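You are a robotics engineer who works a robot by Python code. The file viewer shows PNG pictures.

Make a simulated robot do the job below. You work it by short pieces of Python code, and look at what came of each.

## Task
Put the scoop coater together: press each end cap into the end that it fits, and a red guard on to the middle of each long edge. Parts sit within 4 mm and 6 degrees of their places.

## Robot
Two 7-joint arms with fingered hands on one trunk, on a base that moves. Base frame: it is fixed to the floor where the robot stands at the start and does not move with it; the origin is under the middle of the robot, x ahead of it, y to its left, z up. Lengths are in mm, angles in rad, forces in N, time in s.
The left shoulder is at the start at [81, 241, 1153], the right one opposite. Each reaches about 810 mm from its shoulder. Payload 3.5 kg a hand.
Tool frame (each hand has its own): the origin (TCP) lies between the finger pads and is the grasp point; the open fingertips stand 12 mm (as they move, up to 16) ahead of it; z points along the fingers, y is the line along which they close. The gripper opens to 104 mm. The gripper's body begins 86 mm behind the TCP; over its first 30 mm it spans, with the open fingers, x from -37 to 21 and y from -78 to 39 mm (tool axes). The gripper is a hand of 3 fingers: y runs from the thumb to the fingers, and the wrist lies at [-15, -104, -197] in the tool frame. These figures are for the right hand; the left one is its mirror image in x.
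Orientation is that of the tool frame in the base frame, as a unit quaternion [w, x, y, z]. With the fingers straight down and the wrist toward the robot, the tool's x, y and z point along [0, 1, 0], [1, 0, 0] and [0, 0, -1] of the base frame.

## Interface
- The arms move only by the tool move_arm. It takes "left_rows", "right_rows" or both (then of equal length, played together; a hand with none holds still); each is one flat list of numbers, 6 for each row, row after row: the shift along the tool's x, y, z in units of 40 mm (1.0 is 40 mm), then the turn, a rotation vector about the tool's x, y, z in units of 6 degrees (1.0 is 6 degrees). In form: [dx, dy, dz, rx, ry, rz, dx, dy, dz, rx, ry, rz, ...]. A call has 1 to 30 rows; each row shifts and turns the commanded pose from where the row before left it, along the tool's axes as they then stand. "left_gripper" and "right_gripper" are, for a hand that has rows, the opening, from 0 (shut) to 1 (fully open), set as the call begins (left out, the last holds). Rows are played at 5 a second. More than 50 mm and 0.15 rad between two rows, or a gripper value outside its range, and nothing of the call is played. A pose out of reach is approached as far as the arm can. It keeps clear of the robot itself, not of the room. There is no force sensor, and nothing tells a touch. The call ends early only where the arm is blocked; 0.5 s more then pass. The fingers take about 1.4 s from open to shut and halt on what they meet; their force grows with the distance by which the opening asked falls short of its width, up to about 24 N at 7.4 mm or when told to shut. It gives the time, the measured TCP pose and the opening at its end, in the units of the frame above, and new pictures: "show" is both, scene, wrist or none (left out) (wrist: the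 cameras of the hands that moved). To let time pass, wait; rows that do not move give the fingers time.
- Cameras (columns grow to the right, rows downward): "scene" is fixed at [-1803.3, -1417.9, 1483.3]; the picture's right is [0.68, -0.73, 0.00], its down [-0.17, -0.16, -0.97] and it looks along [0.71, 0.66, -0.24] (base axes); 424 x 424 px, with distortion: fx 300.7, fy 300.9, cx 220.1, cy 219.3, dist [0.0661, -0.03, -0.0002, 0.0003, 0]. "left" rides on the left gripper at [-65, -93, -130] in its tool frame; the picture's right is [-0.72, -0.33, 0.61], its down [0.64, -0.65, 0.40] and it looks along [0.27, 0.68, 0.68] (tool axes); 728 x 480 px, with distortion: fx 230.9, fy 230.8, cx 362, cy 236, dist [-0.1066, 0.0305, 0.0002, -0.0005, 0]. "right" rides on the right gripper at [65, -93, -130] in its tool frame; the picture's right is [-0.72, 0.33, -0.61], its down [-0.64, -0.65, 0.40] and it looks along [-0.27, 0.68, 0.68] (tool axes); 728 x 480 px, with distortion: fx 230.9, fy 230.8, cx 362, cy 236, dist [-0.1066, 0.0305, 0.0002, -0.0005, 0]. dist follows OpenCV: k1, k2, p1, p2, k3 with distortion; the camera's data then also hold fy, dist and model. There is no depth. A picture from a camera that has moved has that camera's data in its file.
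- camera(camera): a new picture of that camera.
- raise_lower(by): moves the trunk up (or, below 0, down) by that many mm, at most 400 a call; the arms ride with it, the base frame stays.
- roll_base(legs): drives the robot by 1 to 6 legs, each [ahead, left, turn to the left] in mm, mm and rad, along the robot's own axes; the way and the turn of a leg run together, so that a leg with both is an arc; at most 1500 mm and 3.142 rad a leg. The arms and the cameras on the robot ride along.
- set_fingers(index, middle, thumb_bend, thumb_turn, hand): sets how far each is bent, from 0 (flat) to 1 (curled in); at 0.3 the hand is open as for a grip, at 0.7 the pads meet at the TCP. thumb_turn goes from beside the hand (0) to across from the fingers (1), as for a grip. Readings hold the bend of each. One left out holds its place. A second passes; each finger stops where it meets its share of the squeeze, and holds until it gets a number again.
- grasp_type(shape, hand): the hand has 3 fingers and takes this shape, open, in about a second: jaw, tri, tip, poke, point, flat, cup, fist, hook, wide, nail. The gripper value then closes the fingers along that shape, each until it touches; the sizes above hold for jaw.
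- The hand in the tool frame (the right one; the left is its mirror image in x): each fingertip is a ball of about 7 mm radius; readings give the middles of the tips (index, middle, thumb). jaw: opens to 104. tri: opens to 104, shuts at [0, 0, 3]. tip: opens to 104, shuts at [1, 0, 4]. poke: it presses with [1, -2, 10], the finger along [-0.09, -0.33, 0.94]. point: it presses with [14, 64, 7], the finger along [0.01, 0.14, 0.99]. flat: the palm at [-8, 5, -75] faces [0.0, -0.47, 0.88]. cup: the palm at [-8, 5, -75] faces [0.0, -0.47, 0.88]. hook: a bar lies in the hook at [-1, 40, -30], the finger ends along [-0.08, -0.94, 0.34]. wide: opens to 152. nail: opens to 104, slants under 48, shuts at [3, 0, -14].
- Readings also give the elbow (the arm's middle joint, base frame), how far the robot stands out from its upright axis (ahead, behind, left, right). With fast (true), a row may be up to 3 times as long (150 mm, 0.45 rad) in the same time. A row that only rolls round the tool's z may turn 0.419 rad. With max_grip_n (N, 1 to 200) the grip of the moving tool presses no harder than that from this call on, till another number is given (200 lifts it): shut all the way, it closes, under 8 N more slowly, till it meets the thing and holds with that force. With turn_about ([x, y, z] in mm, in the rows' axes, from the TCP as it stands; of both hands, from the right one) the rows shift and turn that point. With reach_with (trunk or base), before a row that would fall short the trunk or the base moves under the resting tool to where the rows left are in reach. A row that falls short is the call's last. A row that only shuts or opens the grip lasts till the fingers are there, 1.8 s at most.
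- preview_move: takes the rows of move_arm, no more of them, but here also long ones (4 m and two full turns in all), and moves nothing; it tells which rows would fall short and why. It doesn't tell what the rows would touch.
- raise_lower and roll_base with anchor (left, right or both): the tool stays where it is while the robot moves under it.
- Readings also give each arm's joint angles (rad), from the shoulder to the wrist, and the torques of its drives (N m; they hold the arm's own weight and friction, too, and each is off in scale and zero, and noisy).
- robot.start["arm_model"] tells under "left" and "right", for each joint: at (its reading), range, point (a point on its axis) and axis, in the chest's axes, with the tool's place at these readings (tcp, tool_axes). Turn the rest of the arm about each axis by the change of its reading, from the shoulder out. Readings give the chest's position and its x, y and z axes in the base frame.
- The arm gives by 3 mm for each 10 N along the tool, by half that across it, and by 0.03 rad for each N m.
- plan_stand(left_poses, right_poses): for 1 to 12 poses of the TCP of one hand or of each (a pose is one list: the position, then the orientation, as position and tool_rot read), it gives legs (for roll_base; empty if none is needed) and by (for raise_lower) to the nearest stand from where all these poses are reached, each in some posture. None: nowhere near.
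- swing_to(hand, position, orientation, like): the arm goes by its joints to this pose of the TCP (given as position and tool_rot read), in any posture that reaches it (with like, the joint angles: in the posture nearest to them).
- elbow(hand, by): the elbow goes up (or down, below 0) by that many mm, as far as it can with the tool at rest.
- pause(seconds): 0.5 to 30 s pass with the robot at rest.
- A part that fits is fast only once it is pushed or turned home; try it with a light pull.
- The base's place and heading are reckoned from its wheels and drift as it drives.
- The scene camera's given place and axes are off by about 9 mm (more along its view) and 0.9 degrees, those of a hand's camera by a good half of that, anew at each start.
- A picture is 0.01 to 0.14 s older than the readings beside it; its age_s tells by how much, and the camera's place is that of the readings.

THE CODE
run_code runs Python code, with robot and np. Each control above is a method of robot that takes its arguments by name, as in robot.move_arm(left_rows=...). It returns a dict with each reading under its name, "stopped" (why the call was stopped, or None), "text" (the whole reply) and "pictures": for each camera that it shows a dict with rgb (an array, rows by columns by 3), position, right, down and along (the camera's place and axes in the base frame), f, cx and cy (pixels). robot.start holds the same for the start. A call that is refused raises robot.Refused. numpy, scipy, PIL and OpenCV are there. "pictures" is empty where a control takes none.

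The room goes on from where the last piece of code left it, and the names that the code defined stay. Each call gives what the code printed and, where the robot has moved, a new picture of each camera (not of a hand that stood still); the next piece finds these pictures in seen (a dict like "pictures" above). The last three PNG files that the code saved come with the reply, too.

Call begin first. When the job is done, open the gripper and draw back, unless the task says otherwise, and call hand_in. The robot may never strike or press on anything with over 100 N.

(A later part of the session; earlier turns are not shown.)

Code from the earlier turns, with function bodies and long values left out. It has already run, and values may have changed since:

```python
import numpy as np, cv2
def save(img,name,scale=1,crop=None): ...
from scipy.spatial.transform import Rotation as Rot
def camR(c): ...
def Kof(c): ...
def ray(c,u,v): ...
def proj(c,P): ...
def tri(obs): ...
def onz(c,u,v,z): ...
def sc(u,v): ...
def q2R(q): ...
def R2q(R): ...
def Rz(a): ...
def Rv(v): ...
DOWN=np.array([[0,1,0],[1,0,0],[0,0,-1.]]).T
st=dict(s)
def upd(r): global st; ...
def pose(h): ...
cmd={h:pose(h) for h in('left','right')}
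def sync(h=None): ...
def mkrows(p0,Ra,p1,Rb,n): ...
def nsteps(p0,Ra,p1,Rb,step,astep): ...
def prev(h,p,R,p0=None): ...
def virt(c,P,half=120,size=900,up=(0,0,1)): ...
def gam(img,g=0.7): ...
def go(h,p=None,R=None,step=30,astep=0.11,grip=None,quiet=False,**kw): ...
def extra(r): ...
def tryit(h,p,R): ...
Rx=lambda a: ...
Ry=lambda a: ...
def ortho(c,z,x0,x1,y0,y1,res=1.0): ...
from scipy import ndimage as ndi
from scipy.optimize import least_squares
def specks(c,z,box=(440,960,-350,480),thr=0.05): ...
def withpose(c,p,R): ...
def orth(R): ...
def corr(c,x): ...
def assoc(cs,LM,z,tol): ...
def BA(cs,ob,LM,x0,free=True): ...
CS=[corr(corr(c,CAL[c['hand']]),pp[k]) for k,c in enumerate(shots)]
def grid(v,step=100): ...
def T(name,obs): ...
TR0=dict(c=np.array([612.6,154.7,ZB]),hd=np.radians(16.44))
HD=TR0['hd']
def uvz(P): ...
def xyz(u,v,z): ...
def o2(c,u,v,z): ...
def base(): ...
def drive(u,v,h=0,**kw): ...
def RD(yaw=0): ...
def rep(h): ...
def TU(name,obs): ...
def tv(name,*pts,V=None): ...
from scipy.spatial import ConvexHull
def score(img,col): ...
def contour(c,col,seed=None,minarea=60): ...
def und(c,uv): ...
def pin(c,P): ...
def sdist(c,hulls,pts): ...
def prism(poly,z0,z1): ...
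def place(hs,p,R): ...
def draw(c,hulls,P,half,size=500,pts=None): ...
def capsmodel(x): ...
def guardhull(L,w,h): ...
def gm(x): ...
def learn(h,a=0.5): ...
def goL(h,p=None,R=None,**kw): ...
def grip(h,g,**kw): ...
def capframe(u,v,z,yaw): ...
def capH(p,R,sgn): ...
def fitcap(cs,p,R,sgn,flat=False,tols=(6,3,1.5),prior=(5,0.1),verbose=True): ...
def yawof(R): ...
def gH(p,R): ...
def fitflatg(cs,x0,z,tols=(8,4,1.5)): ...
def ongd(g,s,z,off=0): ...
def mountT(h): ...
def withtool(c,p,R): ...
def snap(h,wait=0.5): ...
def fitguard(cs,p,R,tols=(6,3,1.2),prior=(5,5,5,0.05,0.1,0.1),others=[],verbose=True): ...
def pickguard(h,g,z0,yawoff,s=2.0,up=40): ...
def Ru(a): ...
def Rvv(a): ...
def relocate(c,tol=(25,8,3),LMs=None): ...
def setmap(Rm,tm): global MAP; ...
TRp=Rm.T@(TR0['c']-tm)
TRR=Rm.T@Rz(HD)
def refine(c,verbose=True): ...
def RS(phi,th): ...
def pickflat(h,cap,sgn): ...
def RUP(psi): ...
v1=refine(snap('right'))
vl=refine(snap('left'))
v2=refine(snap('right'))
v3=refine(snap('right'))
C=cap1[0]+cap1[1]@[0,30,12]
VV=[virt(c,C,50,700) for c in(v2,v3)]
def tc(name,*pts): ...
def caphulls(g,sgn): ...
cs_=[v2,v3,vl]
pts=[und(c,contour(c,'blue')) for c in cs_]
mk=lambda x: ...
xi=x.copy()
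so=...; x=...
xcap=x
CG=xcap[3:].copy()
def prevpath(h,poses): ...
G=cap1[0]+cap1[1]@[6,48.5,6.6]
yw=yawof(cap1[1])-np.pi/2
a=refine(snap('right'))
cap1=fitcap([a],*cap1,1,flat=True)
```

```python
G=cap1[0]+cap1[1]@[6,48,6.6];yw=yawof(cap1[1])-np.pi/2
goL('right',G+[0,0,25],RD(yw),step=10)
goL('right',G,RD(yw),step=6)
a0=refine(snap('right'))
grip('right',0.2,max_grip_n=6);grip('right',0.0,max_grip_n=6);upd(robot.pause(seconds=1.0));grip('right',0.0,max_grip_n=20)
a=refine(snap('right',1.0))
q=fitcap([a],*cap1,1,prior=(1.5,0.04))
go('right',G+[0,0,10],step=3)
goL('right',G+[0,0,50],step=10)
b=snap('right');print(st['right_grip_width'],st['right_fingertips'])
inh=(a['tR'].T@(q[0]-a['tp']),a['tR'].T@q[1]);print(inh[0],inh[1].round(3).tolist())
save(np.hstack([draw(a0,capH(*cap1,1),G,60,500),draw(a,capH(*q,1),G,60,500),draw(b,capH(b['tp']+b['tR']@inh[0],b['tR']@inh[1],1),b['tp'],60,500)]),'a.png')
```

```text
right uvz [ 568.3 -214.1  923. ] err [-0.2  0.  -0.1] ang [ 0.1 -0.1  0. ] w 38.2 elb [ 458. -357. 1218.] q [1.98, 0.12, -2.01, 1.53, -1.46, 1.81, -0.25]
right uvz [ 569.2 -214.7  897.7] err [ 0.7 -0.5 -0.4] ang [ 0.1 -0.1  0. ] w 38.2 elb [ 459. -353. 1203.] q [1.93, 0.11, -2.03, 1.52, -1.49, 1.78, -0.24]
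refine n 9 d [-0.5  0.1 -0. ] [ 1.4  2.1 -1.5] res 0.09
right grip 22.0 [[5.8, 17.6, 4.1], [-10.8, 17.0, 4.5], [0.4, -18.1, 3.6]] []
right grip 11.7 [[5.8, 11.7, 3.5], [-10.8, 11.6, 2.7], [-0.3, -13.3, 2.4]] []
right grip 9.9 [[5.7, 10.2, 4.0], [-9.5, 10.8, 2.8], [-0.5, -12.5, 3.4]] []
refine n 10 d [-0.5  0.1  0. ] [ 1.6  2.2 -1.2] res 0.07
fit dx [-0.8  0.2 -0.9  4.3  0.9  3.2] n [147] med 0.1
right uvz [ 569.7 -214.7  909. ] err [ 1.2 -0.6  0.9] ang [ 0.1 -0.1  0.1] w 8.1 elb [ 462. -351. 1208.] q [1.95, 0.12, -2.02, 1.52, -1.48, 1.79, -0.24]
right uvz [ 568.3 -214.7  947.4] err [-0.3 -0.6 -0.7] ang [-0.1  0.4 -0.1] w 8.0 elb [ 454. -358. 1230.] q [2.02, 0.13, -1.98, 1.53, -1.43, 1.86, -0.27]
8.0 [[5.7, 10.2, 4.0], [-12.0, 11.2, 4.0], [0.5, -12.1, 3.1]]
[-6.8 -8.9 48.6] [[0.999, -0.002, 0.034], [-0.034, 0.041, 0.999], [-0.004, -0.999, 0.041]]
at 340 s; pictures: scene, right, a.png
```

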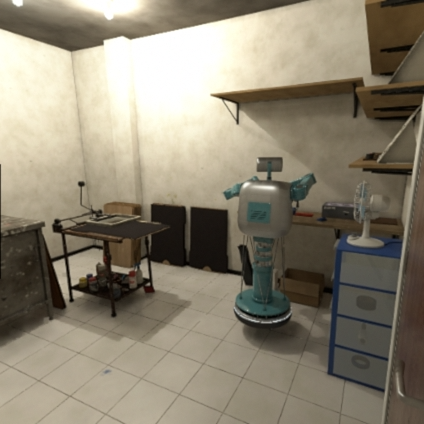

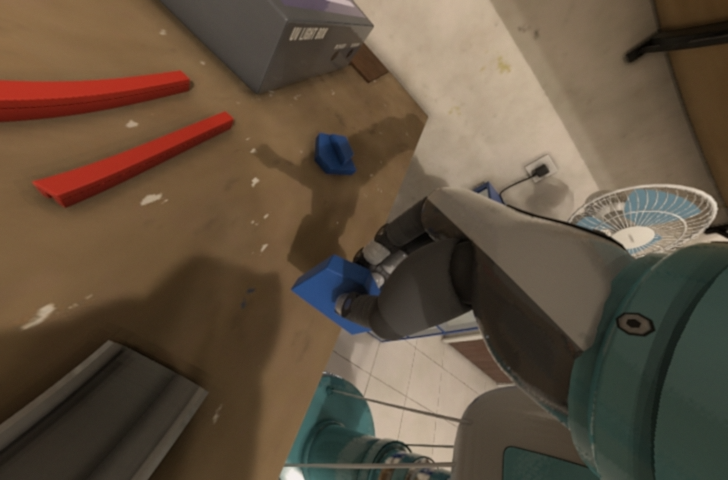

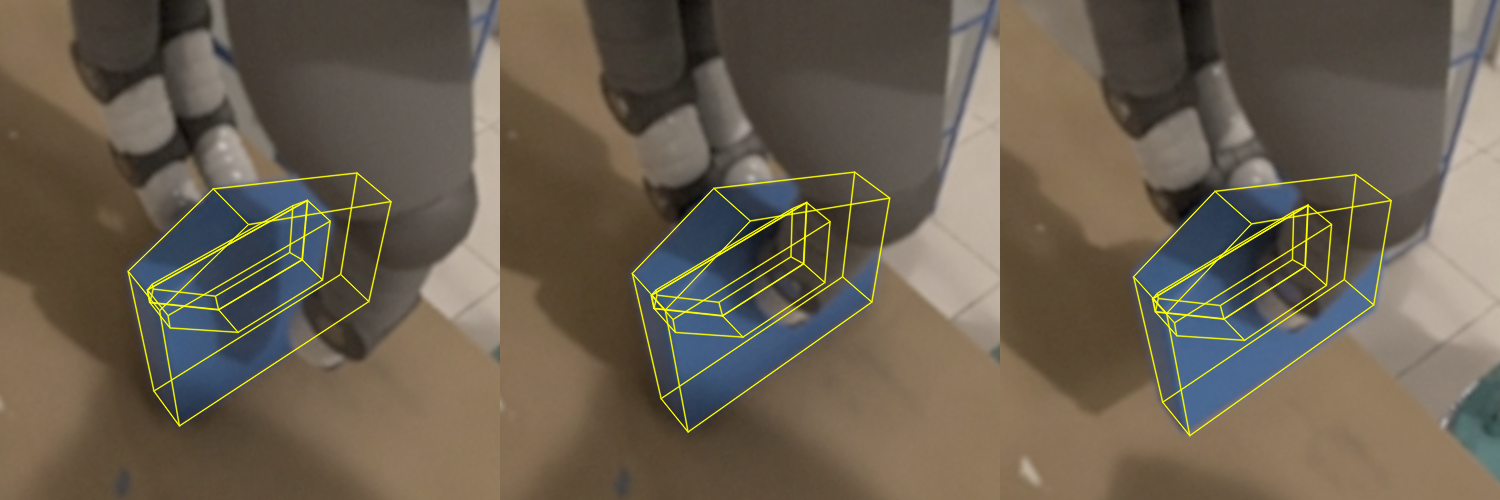

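```python
# trough frame: x across (away from robot), y along (left), z up
def trhulls(g):
    L,w,hn,hf,t,cz,cx=g;L2=L/2
    def ex(poly): return np.array([[x,y,z] for y in(-L2,L2) for x,z in poly],float)
    return [ex([(-w,cz),(-w+t,cz+1),(-w+t,hn),(-w,hn)]),ex([(-w,cz),(cx,0),(cx+1.2,t),(-w+t,cz+1)]),ex([(cx,0),(w,0),(w,t),(cx+1.2,t)]),ex([(w-t,0),(w,0),(w,hf),(w-t,hf)])]
def unpin(c,q): return proj(c,c['position']+np.c_[q/c['f'],np.ones(len(q))]@camR(c).T*100)
def silpts(c,hulls,step=3,rng=3.0,ming=4,outtest=None):
    Q=[];N=[]
    for Hh in hulls:
        if (((Hh-c['position'])@c['along'])<15).any(): return np.zeros((0,2))
    for Hh in hulls:
        p=pin(c,Hh);vv=p[ConvexHull(p).vertices]
        for a,b in zip(vv,np.roll(vv,-1,0)):
            l=np.linalg.norm(b-a);n=min(int(l/step),60)
            if n<1: continue
            d=(b-a)/l;Q.append(a+(np.arange(n)[:,None]+.5)/n*(b-a));N.append(np.tile([d[1],-d[0]],(n,1)))
    Q=np.vstack(Q);N=np.vstack(N);m=(sdist(c,hulls,Q+N*2.5)>2.0)&(np.linalg.norm(Q,axis=1)<2.0*c['f']);Q=Q[m];N=N[m]
    p=unpin(c,Q);n=unpin(c,Q+N*0.5)-p;n/=np.linalg.norm(n,axis=1)[:,None]
    m=(p[:,0]>8)&(p[:,1]>8)&(p[:,0]<720)&(p[:,1]<472);p=p[m];n=n[m]
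    if not len(p): return np.zeros((0,2))
    t=np.arange(-rng,rng+.01,0.125);q=p[:,None]+t[None,:,None]*n[:,None]
    if 'sm' not in c: c['sm']=cv2.GaussianBlur(c['rgb'].astype(np.float32),(0,0),0.6)
    v=np.stack([ndi.map_coordinates(c['sm'][...,k],[q[...,1],q[...,0]],order=3,mode='nearest') for k in range(3)],-1)
    dv=np.gradient(v,axis=1)*8;g=np.sqrt((dv.mean(-1))**2+9*((dv[...,0]-dv[...,2]))**2/4)
    i=g.argmax(1);ok=(i>0)&(i<len(t)-1)&(g.max(1)>ming)
    e=p+t[i][:,None]*n;o=np.round(e+3*n).astype(int).clip(0,[727,479]);co=c['sm'][o[:,1],o[:,0]];ii=np.round(e-1.5*n).astype(int).clip(0,[727,479]);ci=c['sm'][ii[:,1],ii[:,0]]
    rat=lambda k:(k[:,0]+1)/(k[:,2]+1)
    ok&=(rat(co)>1.4)&(rat(ci)<rat(co)-0.15)&(co[:,1]>0.55*co[:,0])&(rat(ci)>0.75)
    return und(c,e[ok]) if ok.any() else np.zeros((0,2))
TG=np.array([200,30,52,44,3,24,-8.])
cs_=CS[:23];x=np.r_[0,0,0,TG]
mk=lambda x:place(trhulls(x[3:]),TR0['c']+Rz(HD)@[x[0],x[1],0],Rz(HD+x[2]*.01));xi=x.copy()
for rng in(3,2):
    use=[silpts(c,mk(x),rng=rng) for c in cs_]
    so=least_squares(lambda x:np.concatenate([sdist(c,mk(x),p) for c,p in zip(cs_,use) if len(p)]+[(x-xi)*0.3]),x,loss='cauchy',f_scale=0.3);x=so.x
    print(x.round(2).tolist(),[len(u) for u in use],np.median(np.abs(so.fun)))
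TG=x[3:].copy();TRp=TRp+Rz(HD)@[x[0],x[1],0];TRR=Rz(x[2]*.01)@TRR
save(np.hstack([draw(CS[i],mk(x),TR0['c']+Rz(HD)@[0,-70,25],70,700) for i in(2,5)]),'a.png')
```

```text
[0.44, 0.01, 0.2, 199.19, 30.22, 51.64, 42.68, 3.09, 25.7, -12.79] [219, 231, 225, 225, 228, 166, 79, 72, 222, 185, 0, 120, 153, 213, 231, 197, 161, 99, 212, 171, 113, 139, 235] 0.23802028639622108
[0.36, 0.01, 0.22, 199.27, 30.12, 51.98, 43.24, 2.96, 25.66, -12.62] [179, 193, 222, 210, 190, 202, 92, 74, 206, 195, 0, 87, 152, 216, 231, 209, 163, 101, 222, 169, 144, 138, 228] 0.21048068037561052
at 340 s; pictures: a.png
```

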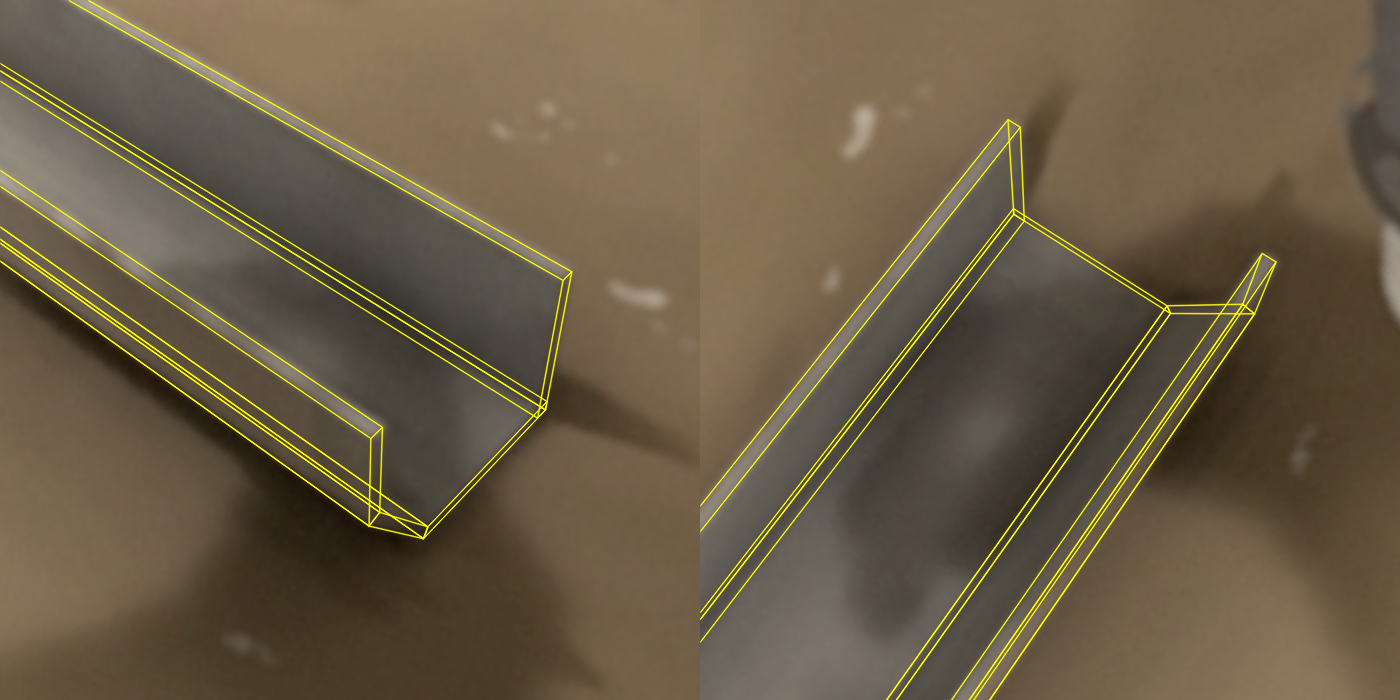

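```python
def trH(p,R): return place(trhulls(TG),p,R)
def fittr(cs,p,R,rngs=(4,2.5,2),flat=True,verbose=True):
    def ps(x):
        if flat: x=np.array([x[0],x[1],0,0,0,x[2]])
        return p+R@x[:3],R@Rv(x[3:]*.01)
    x=np.zeros(3 if flat else 6)
    for rng in rngs:
        use=[silpts(c,trH(*ps(x)),rng=rng) for c in cs]
        so=least_squares(lambda x:np.concatenate([sdist(c,trH(*ps(x)),q) for c,q in zip(cs,use) if len(q)]+[x*0.1]),x,loss='cauchy',f_scale=0.4);x=so.x
    if verbose: print('trough dx',x.round(2).tolist(),[len(u) for u in use],np.median(np.abs(so.fun)).round(2),'at',uvz(ps(x)[0]),'yaw deg',round(np.degrees(yawof(ps(x)[1])),2))
    return ps(x)
goL('right',xyz(600,-220,960),RD(-np.pi),step=20,astep=0.1)
goL('right',xyz(636,-185,945),RD(-1.5*np.pi),step=20,astep=0.1)
goL('left',TRp+TRR@[0,60,90],TRR@DOWN,grip=0.76)
b=refine(snap('left'));a=refine(snap('right'))
TRp,TRR=fittr([a,b],TRp,TRR)
goL('left',TRp+TRR@[0,60,38],TRR@DOWN,step=8)
b=refine(snap('left'))
save(np.hstack([draw(b,trH(TRp,TRR),TRp+[0,0,25],120,700),draw(a,trH(TRp,TRR)+capH(a['tp']+a['tR']@inh[0],a['tR']@inh[1],1),TRp+TRR@[0,-100,35],100,700)]),'a.png')
```

```text
right uvz [ 600.2 -218.6  960.3] err [0.2 1.4 0.3] ang [-0.2 -0.1  0.3] w 8.0 elb [ 465. -340. 1190.] q [1.89, 0.08, -1.97, 0.76, -0.81, 1.95, 0.66]
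right uvz [ 635.5 -185.8  946. ] err [-0.5 -0.8  1. ] ang [-0.  -0.1 -0. ] w 8.0 elb [ 435. -453. 1215.] q [2.02, 0.45, -2.09, 1.33, -0.62, 0.88, 2.03]
left uvz [634.6  36.6 941.1] err [ 0.5 -0.6  1. ] ang [ 0.   0.  -0.2] w 79.8 elb [ 402.  281. 1044.] q [1.25, 0.58, -1.02, 1.93, 0.67, -1.65, 1.04]
refine n 8 d [ 0.9 -0.4  0.8] [ 0.3 -0.3 -0.8] res 0.06
refine n 5 d [-0.2  0.7  0.2] [ 0.9 -1.2  0.6] res 0.1
trough dx [0.06, -0.1, -0.03] [46, 226] 0.15 at [634.5 -22.9 850.1] yaw deg 0.25
left uvz [635.5  37.6 888.6] err [1.3 0.5 0.5] ang [-0.2  0.   0.1] w 79.8 elb [ 392.  286. 1026.] q [1.16, 0.6, -1.08, 1.9, 0.58, -1.53, 1.07]
refine n 10 d [ 0.1 -0.7  0.2] [0.5 0.4 0.3] res 0.05
at 352 s; pictures: scene, right, left, a.png
```

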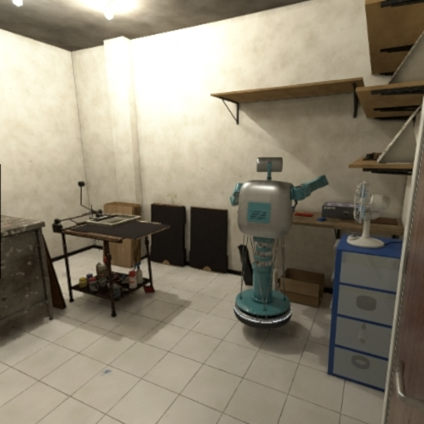

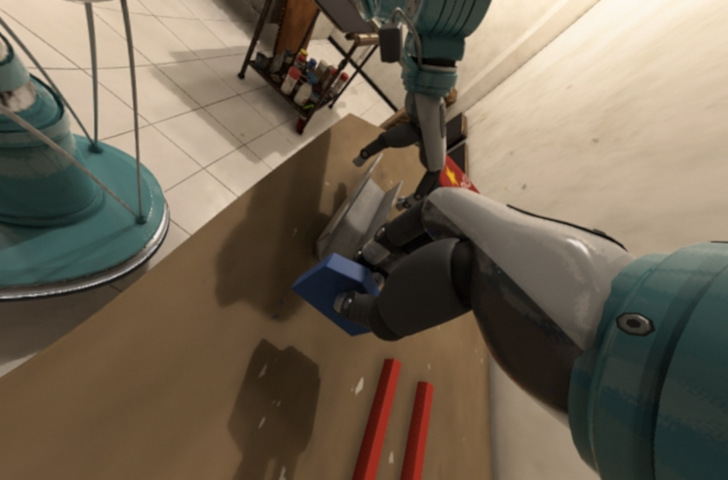

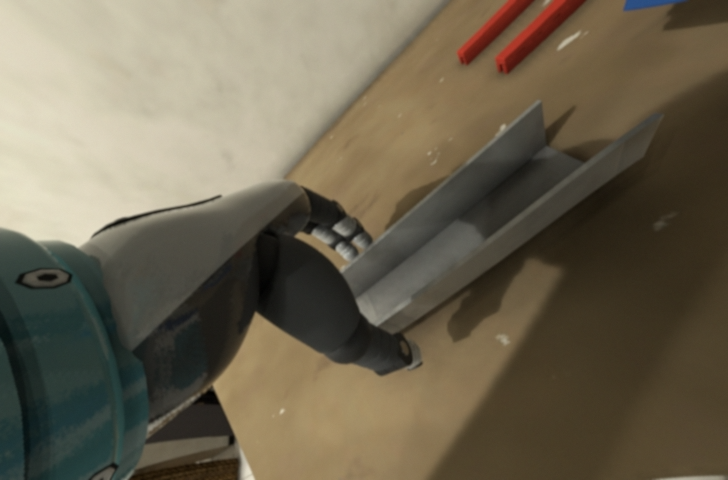

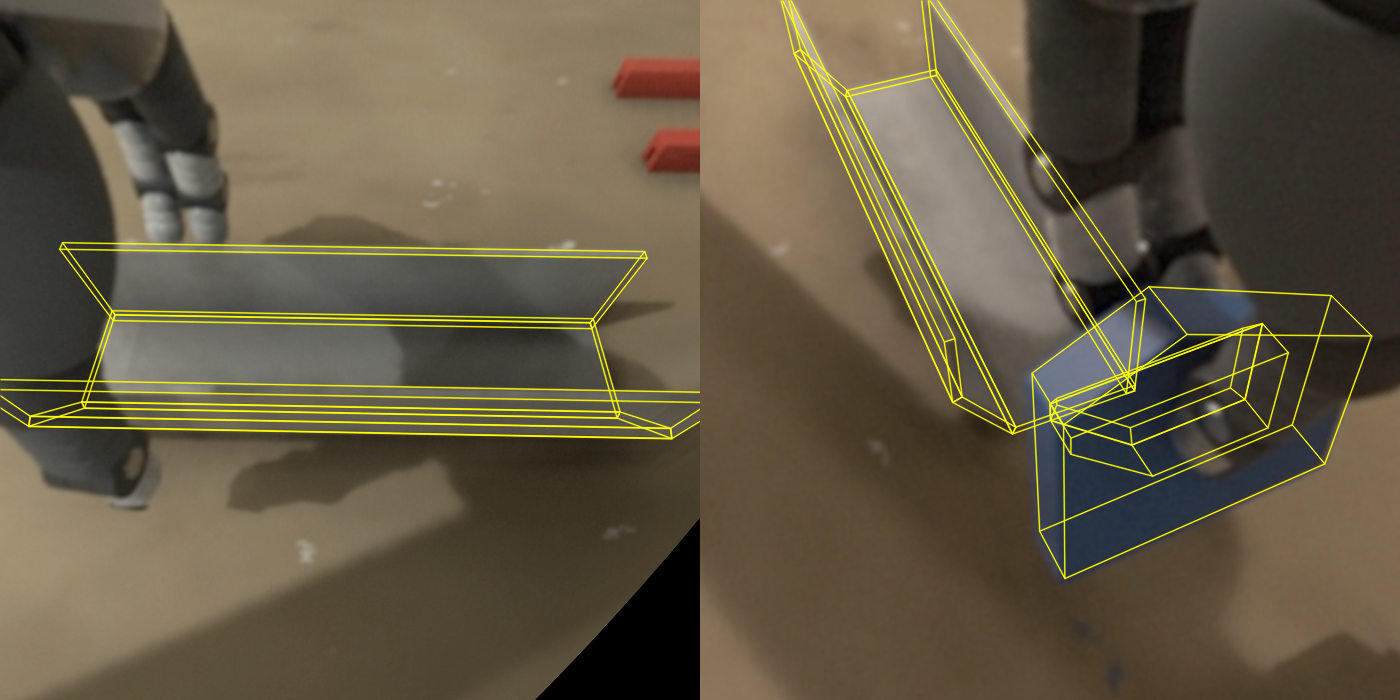

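```python
grip('left',0.62,max_grip_n=8);grip('left',0.0,max_grip_n=8);upd(robot.pause(seconds=1));grip('left',0.0,max_grip_n=200)
def seatcap(side,gap=0,dz=0,dx=0):
    # side -1: right end, +1: left end ; gap = distance from fully seated
    Pd=np.array([0,-side,0.]);U=np.array([0,0,1.]);R=TRR@np.array([np.cross(U,Pd),U,Pd]).T
    return TRp+TRR@[dx,side*(TG[0]/2+CG[5]-0.3+gap),dz],R
def toolfor(obj,inh):
    R=obj[1]@inh[1].T;return obj[0]-R@inh[0],R
b=refine(snap('left',1.0));print(st['left_grip_width']);TRp,TRR=fittr([b],TRp,TRR)
goL('right',*toolfor(seatcap(-1,30,20),inh),step=12)
goL('right',*toolfor(seatcap(-1,28,5),inh),step=6)
def relrep(q,side):
    s0=seatcap(side);d=TRR.T@(q[0]+q[1]@[0,17,20]-s0[0]-s0[1]@[0,17,20]);print('plug offset in trough frame (across,along,up)',d,'rot deg',np.degrees(TRR.T@Rot.from_matrix(q[1]@s0[1].T).as_rotvec()))
def stereo_cap(h,inh,sgn,side,prior=(2,0.05)):
    global TRp,TRR
    a=refine(snap('right'));b=refine(snap('left',0));c=a if h=='right' else b
    TRp,TRR=fittr([a,b],TRp,TRR)
    q=fitcap([a,b],c['tp']+c['tR']@inh[0],c['tR']@inh[1],sgn,prior=prior,tols=(4,2,1.2));relrep(q,side)
    Cc=TRp+TRR@[0,side*112,30]
    save(np.vstack([np.hstack([draw(k,capH(*q,sgn)+trH(TRp,TRR),Cc,60,700) for k in(a,b)]),np.hstack([gam(virt(k,Cc,60,700)['rgb'],.55) for k in(a,b)])]),'a.png')
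    return q,(c['tR'].T@(q[0]-c['tp']),c['tR'].T@q[1]),c
q,inh,c=stereo_cap('right',inh,1,-1)
```

```text
left grip 65.9 [[-6.4, 39.6, 4.1], [10.8, 38.5, 4.6], [0.5, -39.9, 3.5]] []
left grip 54.8 [[-5.9, 34.2, 3.3], [10.8, 34.7, 4.1], [-0.2, -36.8, 2.5]] []
left grip 52.1 [[-5.8, 33.4, 3.6], [11.2, 32.6, 4.1], [-0.5, -36.6, 2.9]] []
refine n 10 d [-0.1 -0.2  0.5] [0.6 1.1 0. ] res 0.08
50.4
trough dx [-0.95, 0.11, 0.81] [208] 0.15 at [633.5 -22.8 850.1] yaw deg 0.72
right uvz [ 628.2 -157.3  920.2] err [-0.4  0.9  1.2] ang [ 0.3 -0.   0.3] w 8.3 elb [ 439. -448. 1203.] q [1.95, 0.43, -2.08, 1.36, -0.62, 0.77, 2.04]
right uvz [ 627.5 -156.5  905.4] err [-1.  -0.2  1.4] ang [-0.3 -0.2 -0.2] w 8.0 elb [ 444. -444. 1197.] q [1.93, 0.42, -2.1, 1.36, -0.64, 0.74, 2.04]
refine n 3 d [-0.3  0.4  0. ] [ 0.6 -0.2  0.6] res 0.06
refine n 10 d [-0.2 -0.1  0.4] [ 0.4  0.7 -0.3] res 0.09
trough dx [-0.12, -0.16, 0.03] [65, 198] 0.18 at [633.4 -23.  850.1] yaw deg 0.73
fit dx [-0.2 -1.2  1.2 -1.3 -0.3 -1.9] n [114, 121] med 0.24
plug offset in trough frame (across,along,up) [ -0.7 -28.8   7.2] rot deg [-1.  -0.2 -1.2]
at 361 s; pictures: scene, right, left, a.png
```

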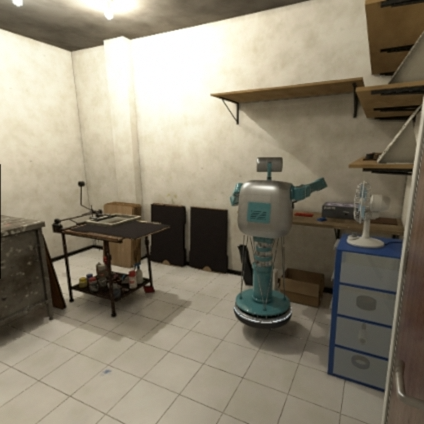

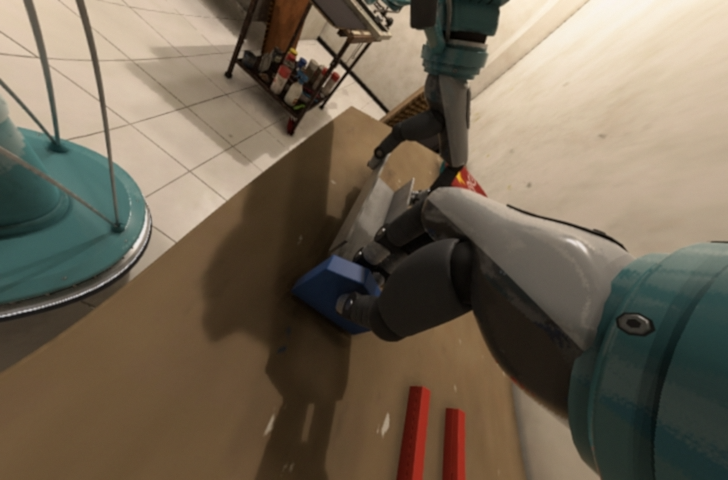

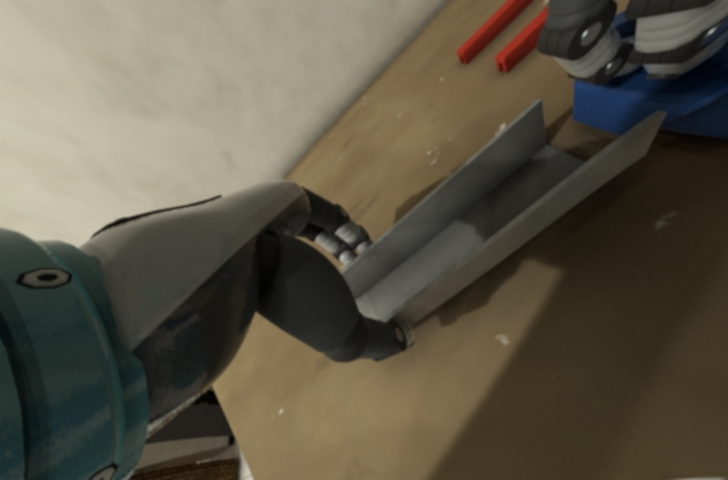

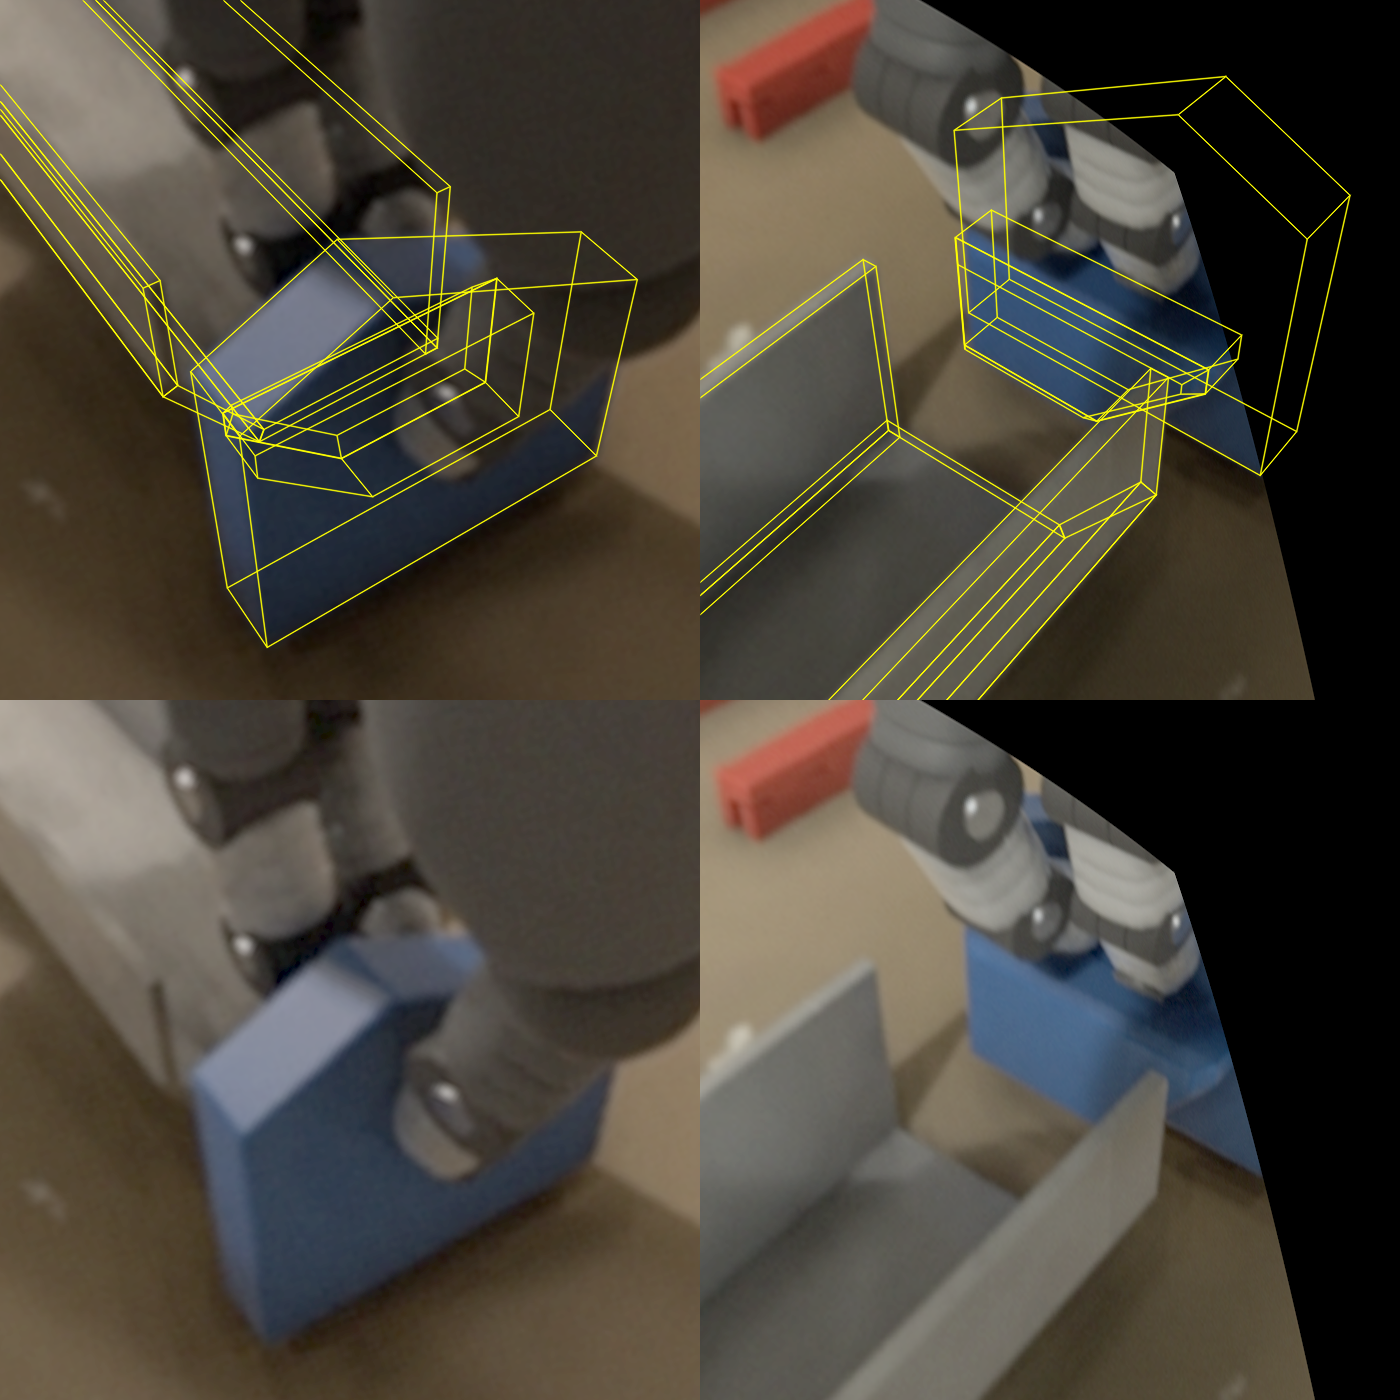

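```python
def anchor(h,c):
    # offset between the commanded pose and the pose seen in picture c
    global OFF
    OFF=(cmd[h][0]-c['tp'],cmd[h][1]@c['tR'].T)
def goobj(h,obj,inh,**kw):
    p,R=toolfor(obj,inh);return go(h,p+OFF[0],OFF[1]@R,**kw)
anchor('right',c)
goobj('right',seatcap(-1,16,1.0),inh,step=4)
q,inh,c=stereo_cap('right',inh,1,-1,prior=(1,0.02))
```

```text
right uvz [ 630.5 -143.9  899.2] err [1.5 0.3 1. ] ang [-0.2  0.   0.3] w 8.0 elb [ 448. -435. 1187.] q [1.89, 0.39, -2.07, 1.3, -0.62, 0.76, 2.0]
refine n 4 d [-0.7  0.3 -0.2] [ 0.8 -0.4 -1.6] res 0.13
refine n 10 d [-0.2 -0.1  0.5] [0.  1.4 0.5] res 0.07
trough dx [0.08, -0.03, 0.02] [69, 174] 0.27 at [633.5 -23.  850.1] yaw deg 0.74
fit dx [-0.3 -0.6  0.2  0.9  1.   0.7] n [129, 105] med 0.25
plug offset in trough frame (across,along,up) [  0.  -16.1   1. ] rot deg [0.6 0.7 0.7]
at 363 s; pictures: scene, right, a.png
```

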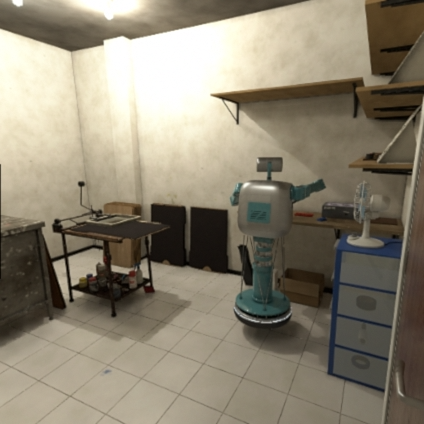

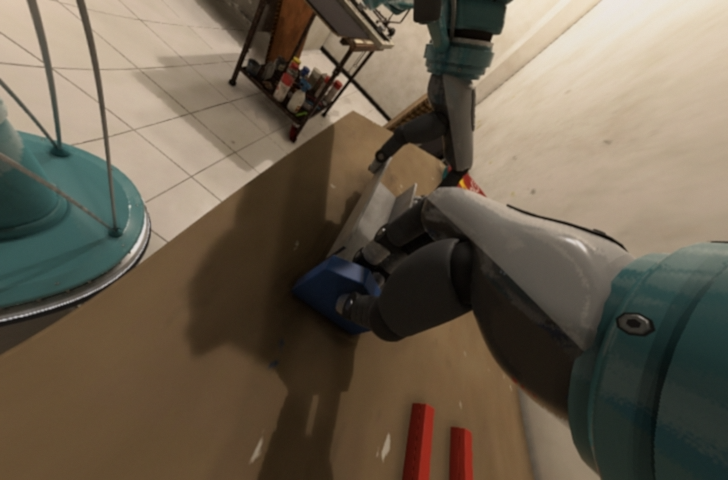

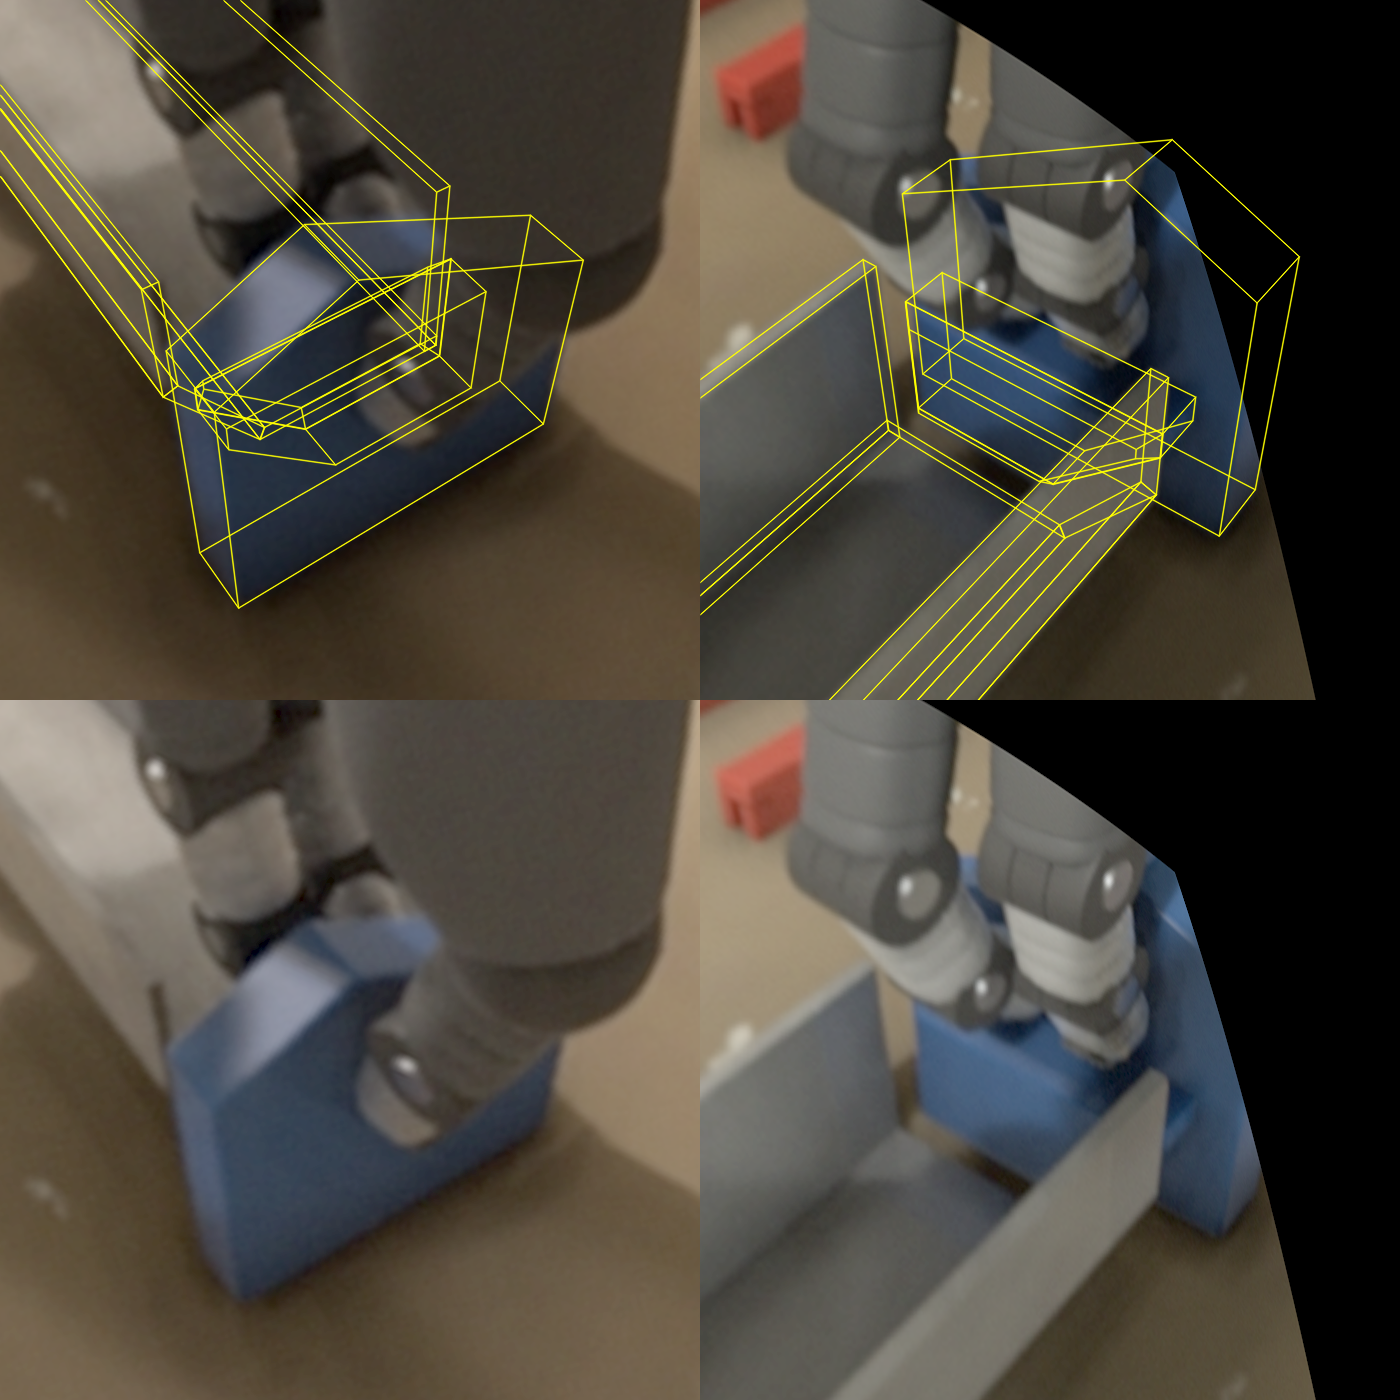

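```python
anchor('right',c)
for g in(13,10,7,5):
    goobj('right',seatcap(-1,g,0.3),inh,step=1.5);print(st['right_joint torques'],st['right_fingertips'])
q,inh2,c=stereo_cap('right',inh,1,-1,prior=(2,0.05))
```

```text
right uvz [ 629.4 -139.7  897.3] err [ 0.9  1.  -0.3] ang [0.1 0.1 0.2] w 8.0 elb [ 449. -431. 1190.] q [1.9, 0.38, -2.09, 1.33, -0.63, 0.72, 2.03]
[15.18, 0.74, 4.64, -1.35, 0.38, -0.21, 0.02] [[5.2, 9.6, 3.9], [-11.2, 11.2, 3.9], [-0.7, -12.9, 1.8]]
right uvz [ 628.1 -138.   897.8] err [-0.3 -0.3  0.2] ang [-0.  -0.   0.2] w 7.9 elb [ 450. -428. 1191.] q [1.9, 0.37, -2.09, 1.33, -0.63, 0.72, 2.03]
[14.32, -0.2, 5.01, -1.84, 0.49, -0.1, 0.01] [[5.2, 9.6, 3.9], [-11.2, 11.2, 3.9], [-1.1, -12.6, 3.2]]
right uvz [ 628.5 -134.6  899.1] err [0.1 0.1 1.5] ang [ 0.1 -0.   0.1] w 7.9 elb [ 449. -428. 1188.] q [1.9, 0.36, -2.08, 1.32, -0.63, 0.72, 2.04]
[15.07, 0.69, 4.7, -1.32, 0.38, -0.17, -0.07] [[5.2, 9.6, 3.9], [-11.2, 11.2, 3.9], [-1.1, -12.6, 3.2]]
right uvz [ 630.1 -132.1  898.1] err [1.7 0.6 0.5] ang [ 0.1 -0.   0.1] w 7.8 elb [ 452. -426. 1191.] q [1.9, 0.36, -2.08, 1.32, -0.63, 0.72, 2.04]
[14.94, 0.26, 4.47, -1.2, 0.41, -0.13, 0.03] [[5.2, 9.6, 3.9], [-11.2, 11.2, 3.9], [-1.1, -12.6, 3.2]]
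refine n 6 d [-1.3  0.8 -0.8] [-0.3  0.5 -1.1] res 0.1
refine n 10 d [-0.1 -0.1  0.7] [-0.   0.5 -0.6] res 0.06
trough dx [-0.29, 0.13, -0.18] [68, 133] 0.3 at [633.2 -22.9 850.1] yaw deg 0.64
fit dx [-0.3 -0.3 -0.1 -0.3  0.3  0. ] n [116, 194] med 0.23
plug offset in trough frame (across,along,up) [-0.5 -4.8  0.6] rot deg [-0.   0.1  0. ]
at 367 s; pictures: scene, right, a.png
```

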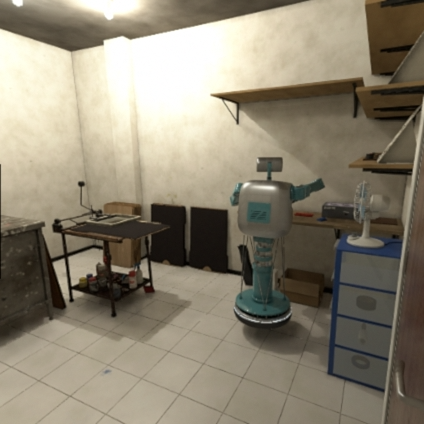

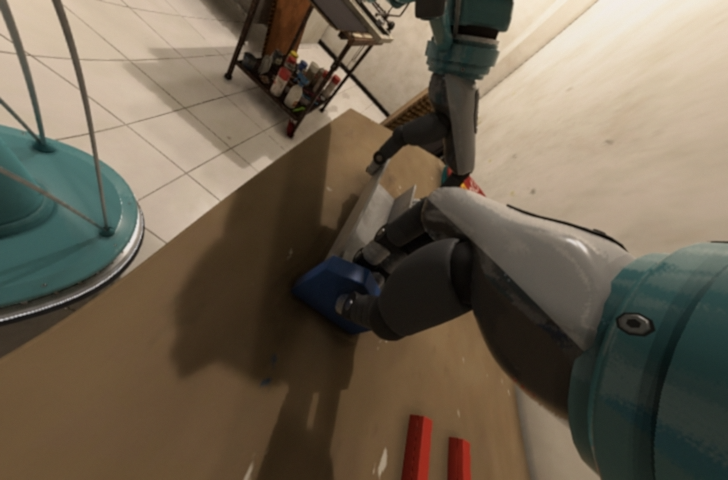

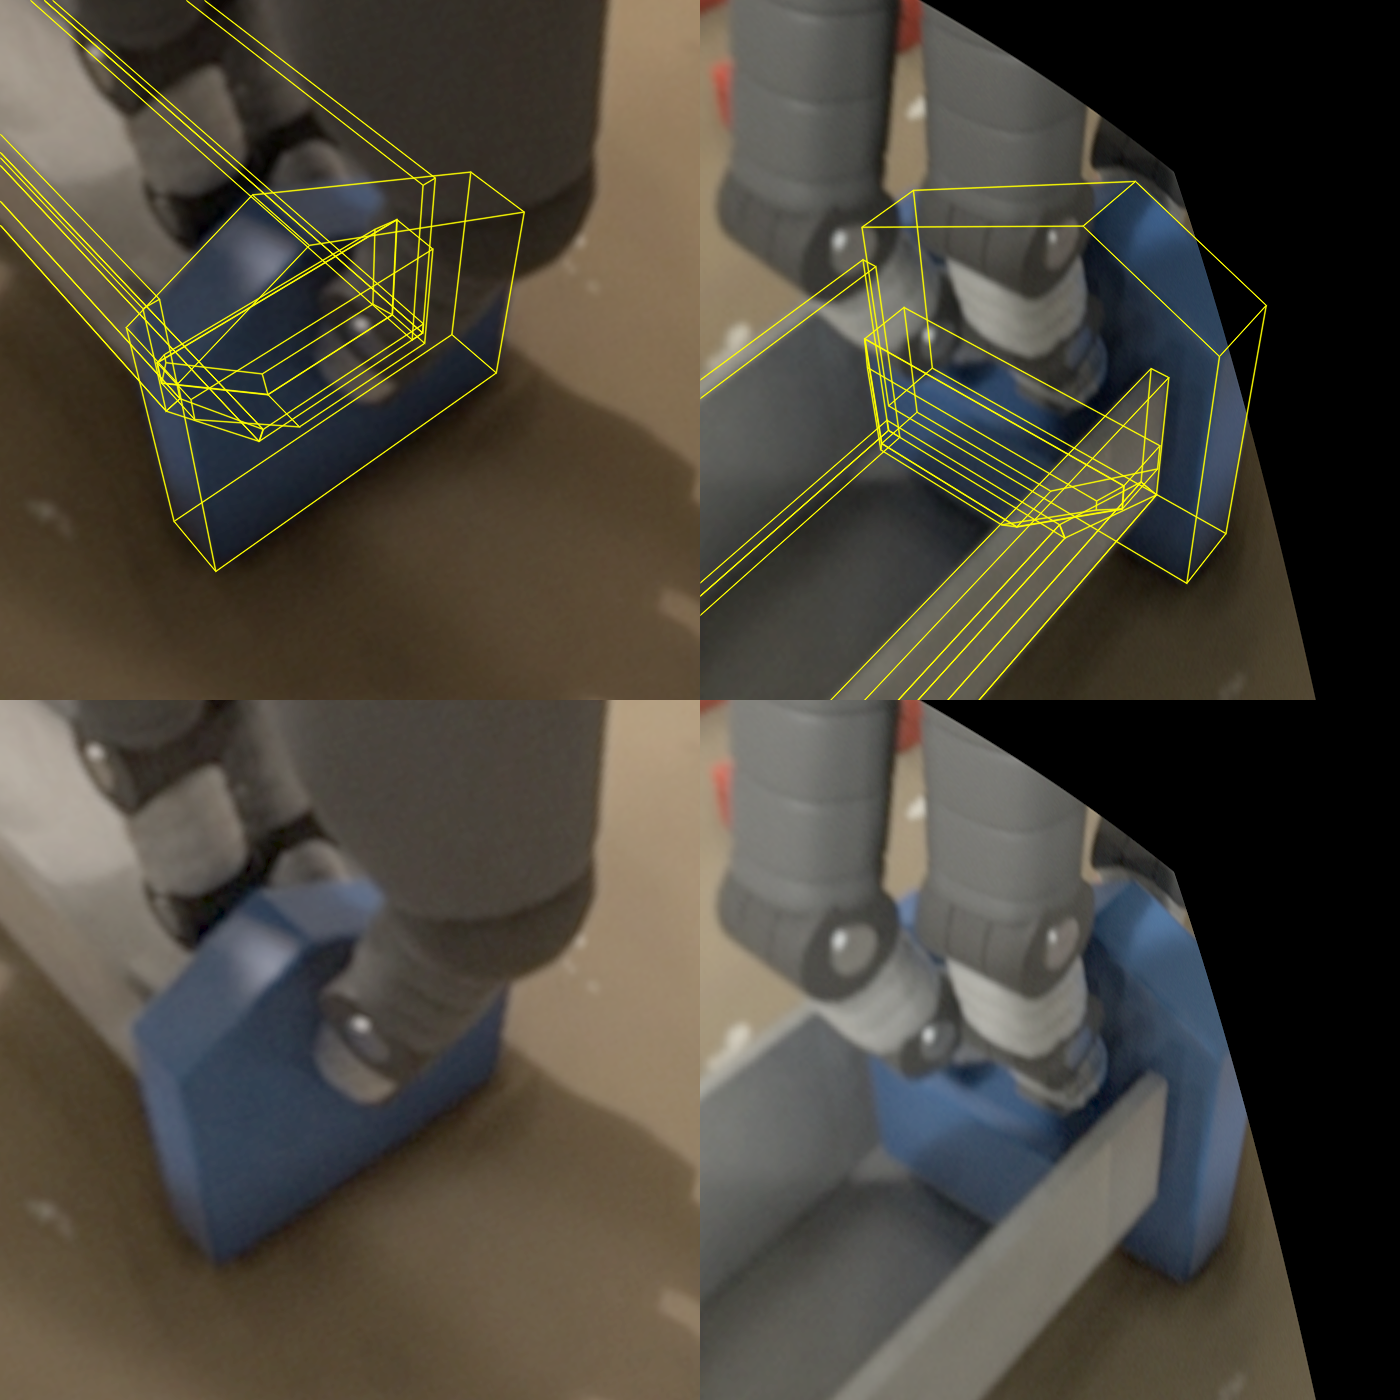

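```python
inh=inh2
for g in(3,1,-1,-3):
    goobj('right',seatcap(-1,g,0.2),inh,step=1,quiet=True);print(g,uvz(pose('right')[0]-cmd['right'][0]),st['right_joint torques'],st['right_fingertips'],st['left_joint torques'],st['left_fingertips'])
q,inh2,c=stereo_cap('right',(inh[0]-[0,1.5,0],inh[1]),1,-1,prior=(2,0.05))
```

```text
3 [ 0.3 -0.4 -0. ] [14.63, -0.49, 4.69, -1.12, 0.49, -0.07, 0.03] [[5.2, 9.6, 3.9], [-11.2, 11.2, 3.9], [-1.1, -12.6, 3.2]] [13.43, 0.97, 6.09, 3.06, -0.53, 0.29, 0.04] [[-5.1, 32.0, 4.0], [11.2, 32.6, 4.1], [-0.5, -36.6, 2.9]]
1 [2.1 1.8 0.1] [14.29, 0.22, 4.44, -2.06, 0.31, 0.06, -0.04] [[5.2, 9.6, 3.9], [-11.2, 11.2, 3.9], [-1.1, -12.6, 3.2]] [13.49, 0.92, 6.06, 2.8, -0.66, 0.25, 0.02] [[-5.1, 32.0, 4.0], [11.2, 32.6, 4.1], [-0.5, -36.6, 2.9]]
-1 [1.8 0.2 0.1] [14.89, -1.02, 4.94, -1.0, 0.57, -0.33, 0.05] [[5.2, 9.6, 3.9], [-11.2, 11.2, 3.9], [-1.1, -12.6, 3.2]] [12.94, 0.85, 6.08, 3.11, -0.46, 0.47, 0.11] [[-4.4, 33.9, 3.7], [11.2, 32.6, 4.1], [-0.5, -36.6, 2.9]]
-3 [ 1.3 -1.4 -0.3] [14.35, -2.0, 5.93, -1.3, 0.85, -0.67, 0.06] [[4.2, 9.0, 4.3], [-12.7, 10.1, 3.4], [-0.5, -13.0, 3.7]] [13.01, -0.54, 5.67, 3.74, -0.08, 1.02, 0.12] [[-4.4, 33.9, 3.7], [11.2, 32.6, 4.1], [1.2, -36.2, 2.8]]
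refine n 5 d [-0.8  0.2 -0.1] [ 0.3 -0.1  0.8] res 0.1
refine n 10 d [ 0.5 -1.5  0.6] [0.  0.1 0.2] res 0.06
trough dx [-0.12, 2.24, -0.86] [67, 127] 0.27 at [633.  -20.6 850.1] yaw deg 0.14
fit dx [-0.6  0.9  0.1 -0.2  0.4 -0.4] n [122, 242] med 0.27
plug offset in trough frame (across,along,up) [-0.  -1.   0.2] rot deg [-0.1  0.4  0.4]
at 370 s; pictures: scene, right, a.png
```

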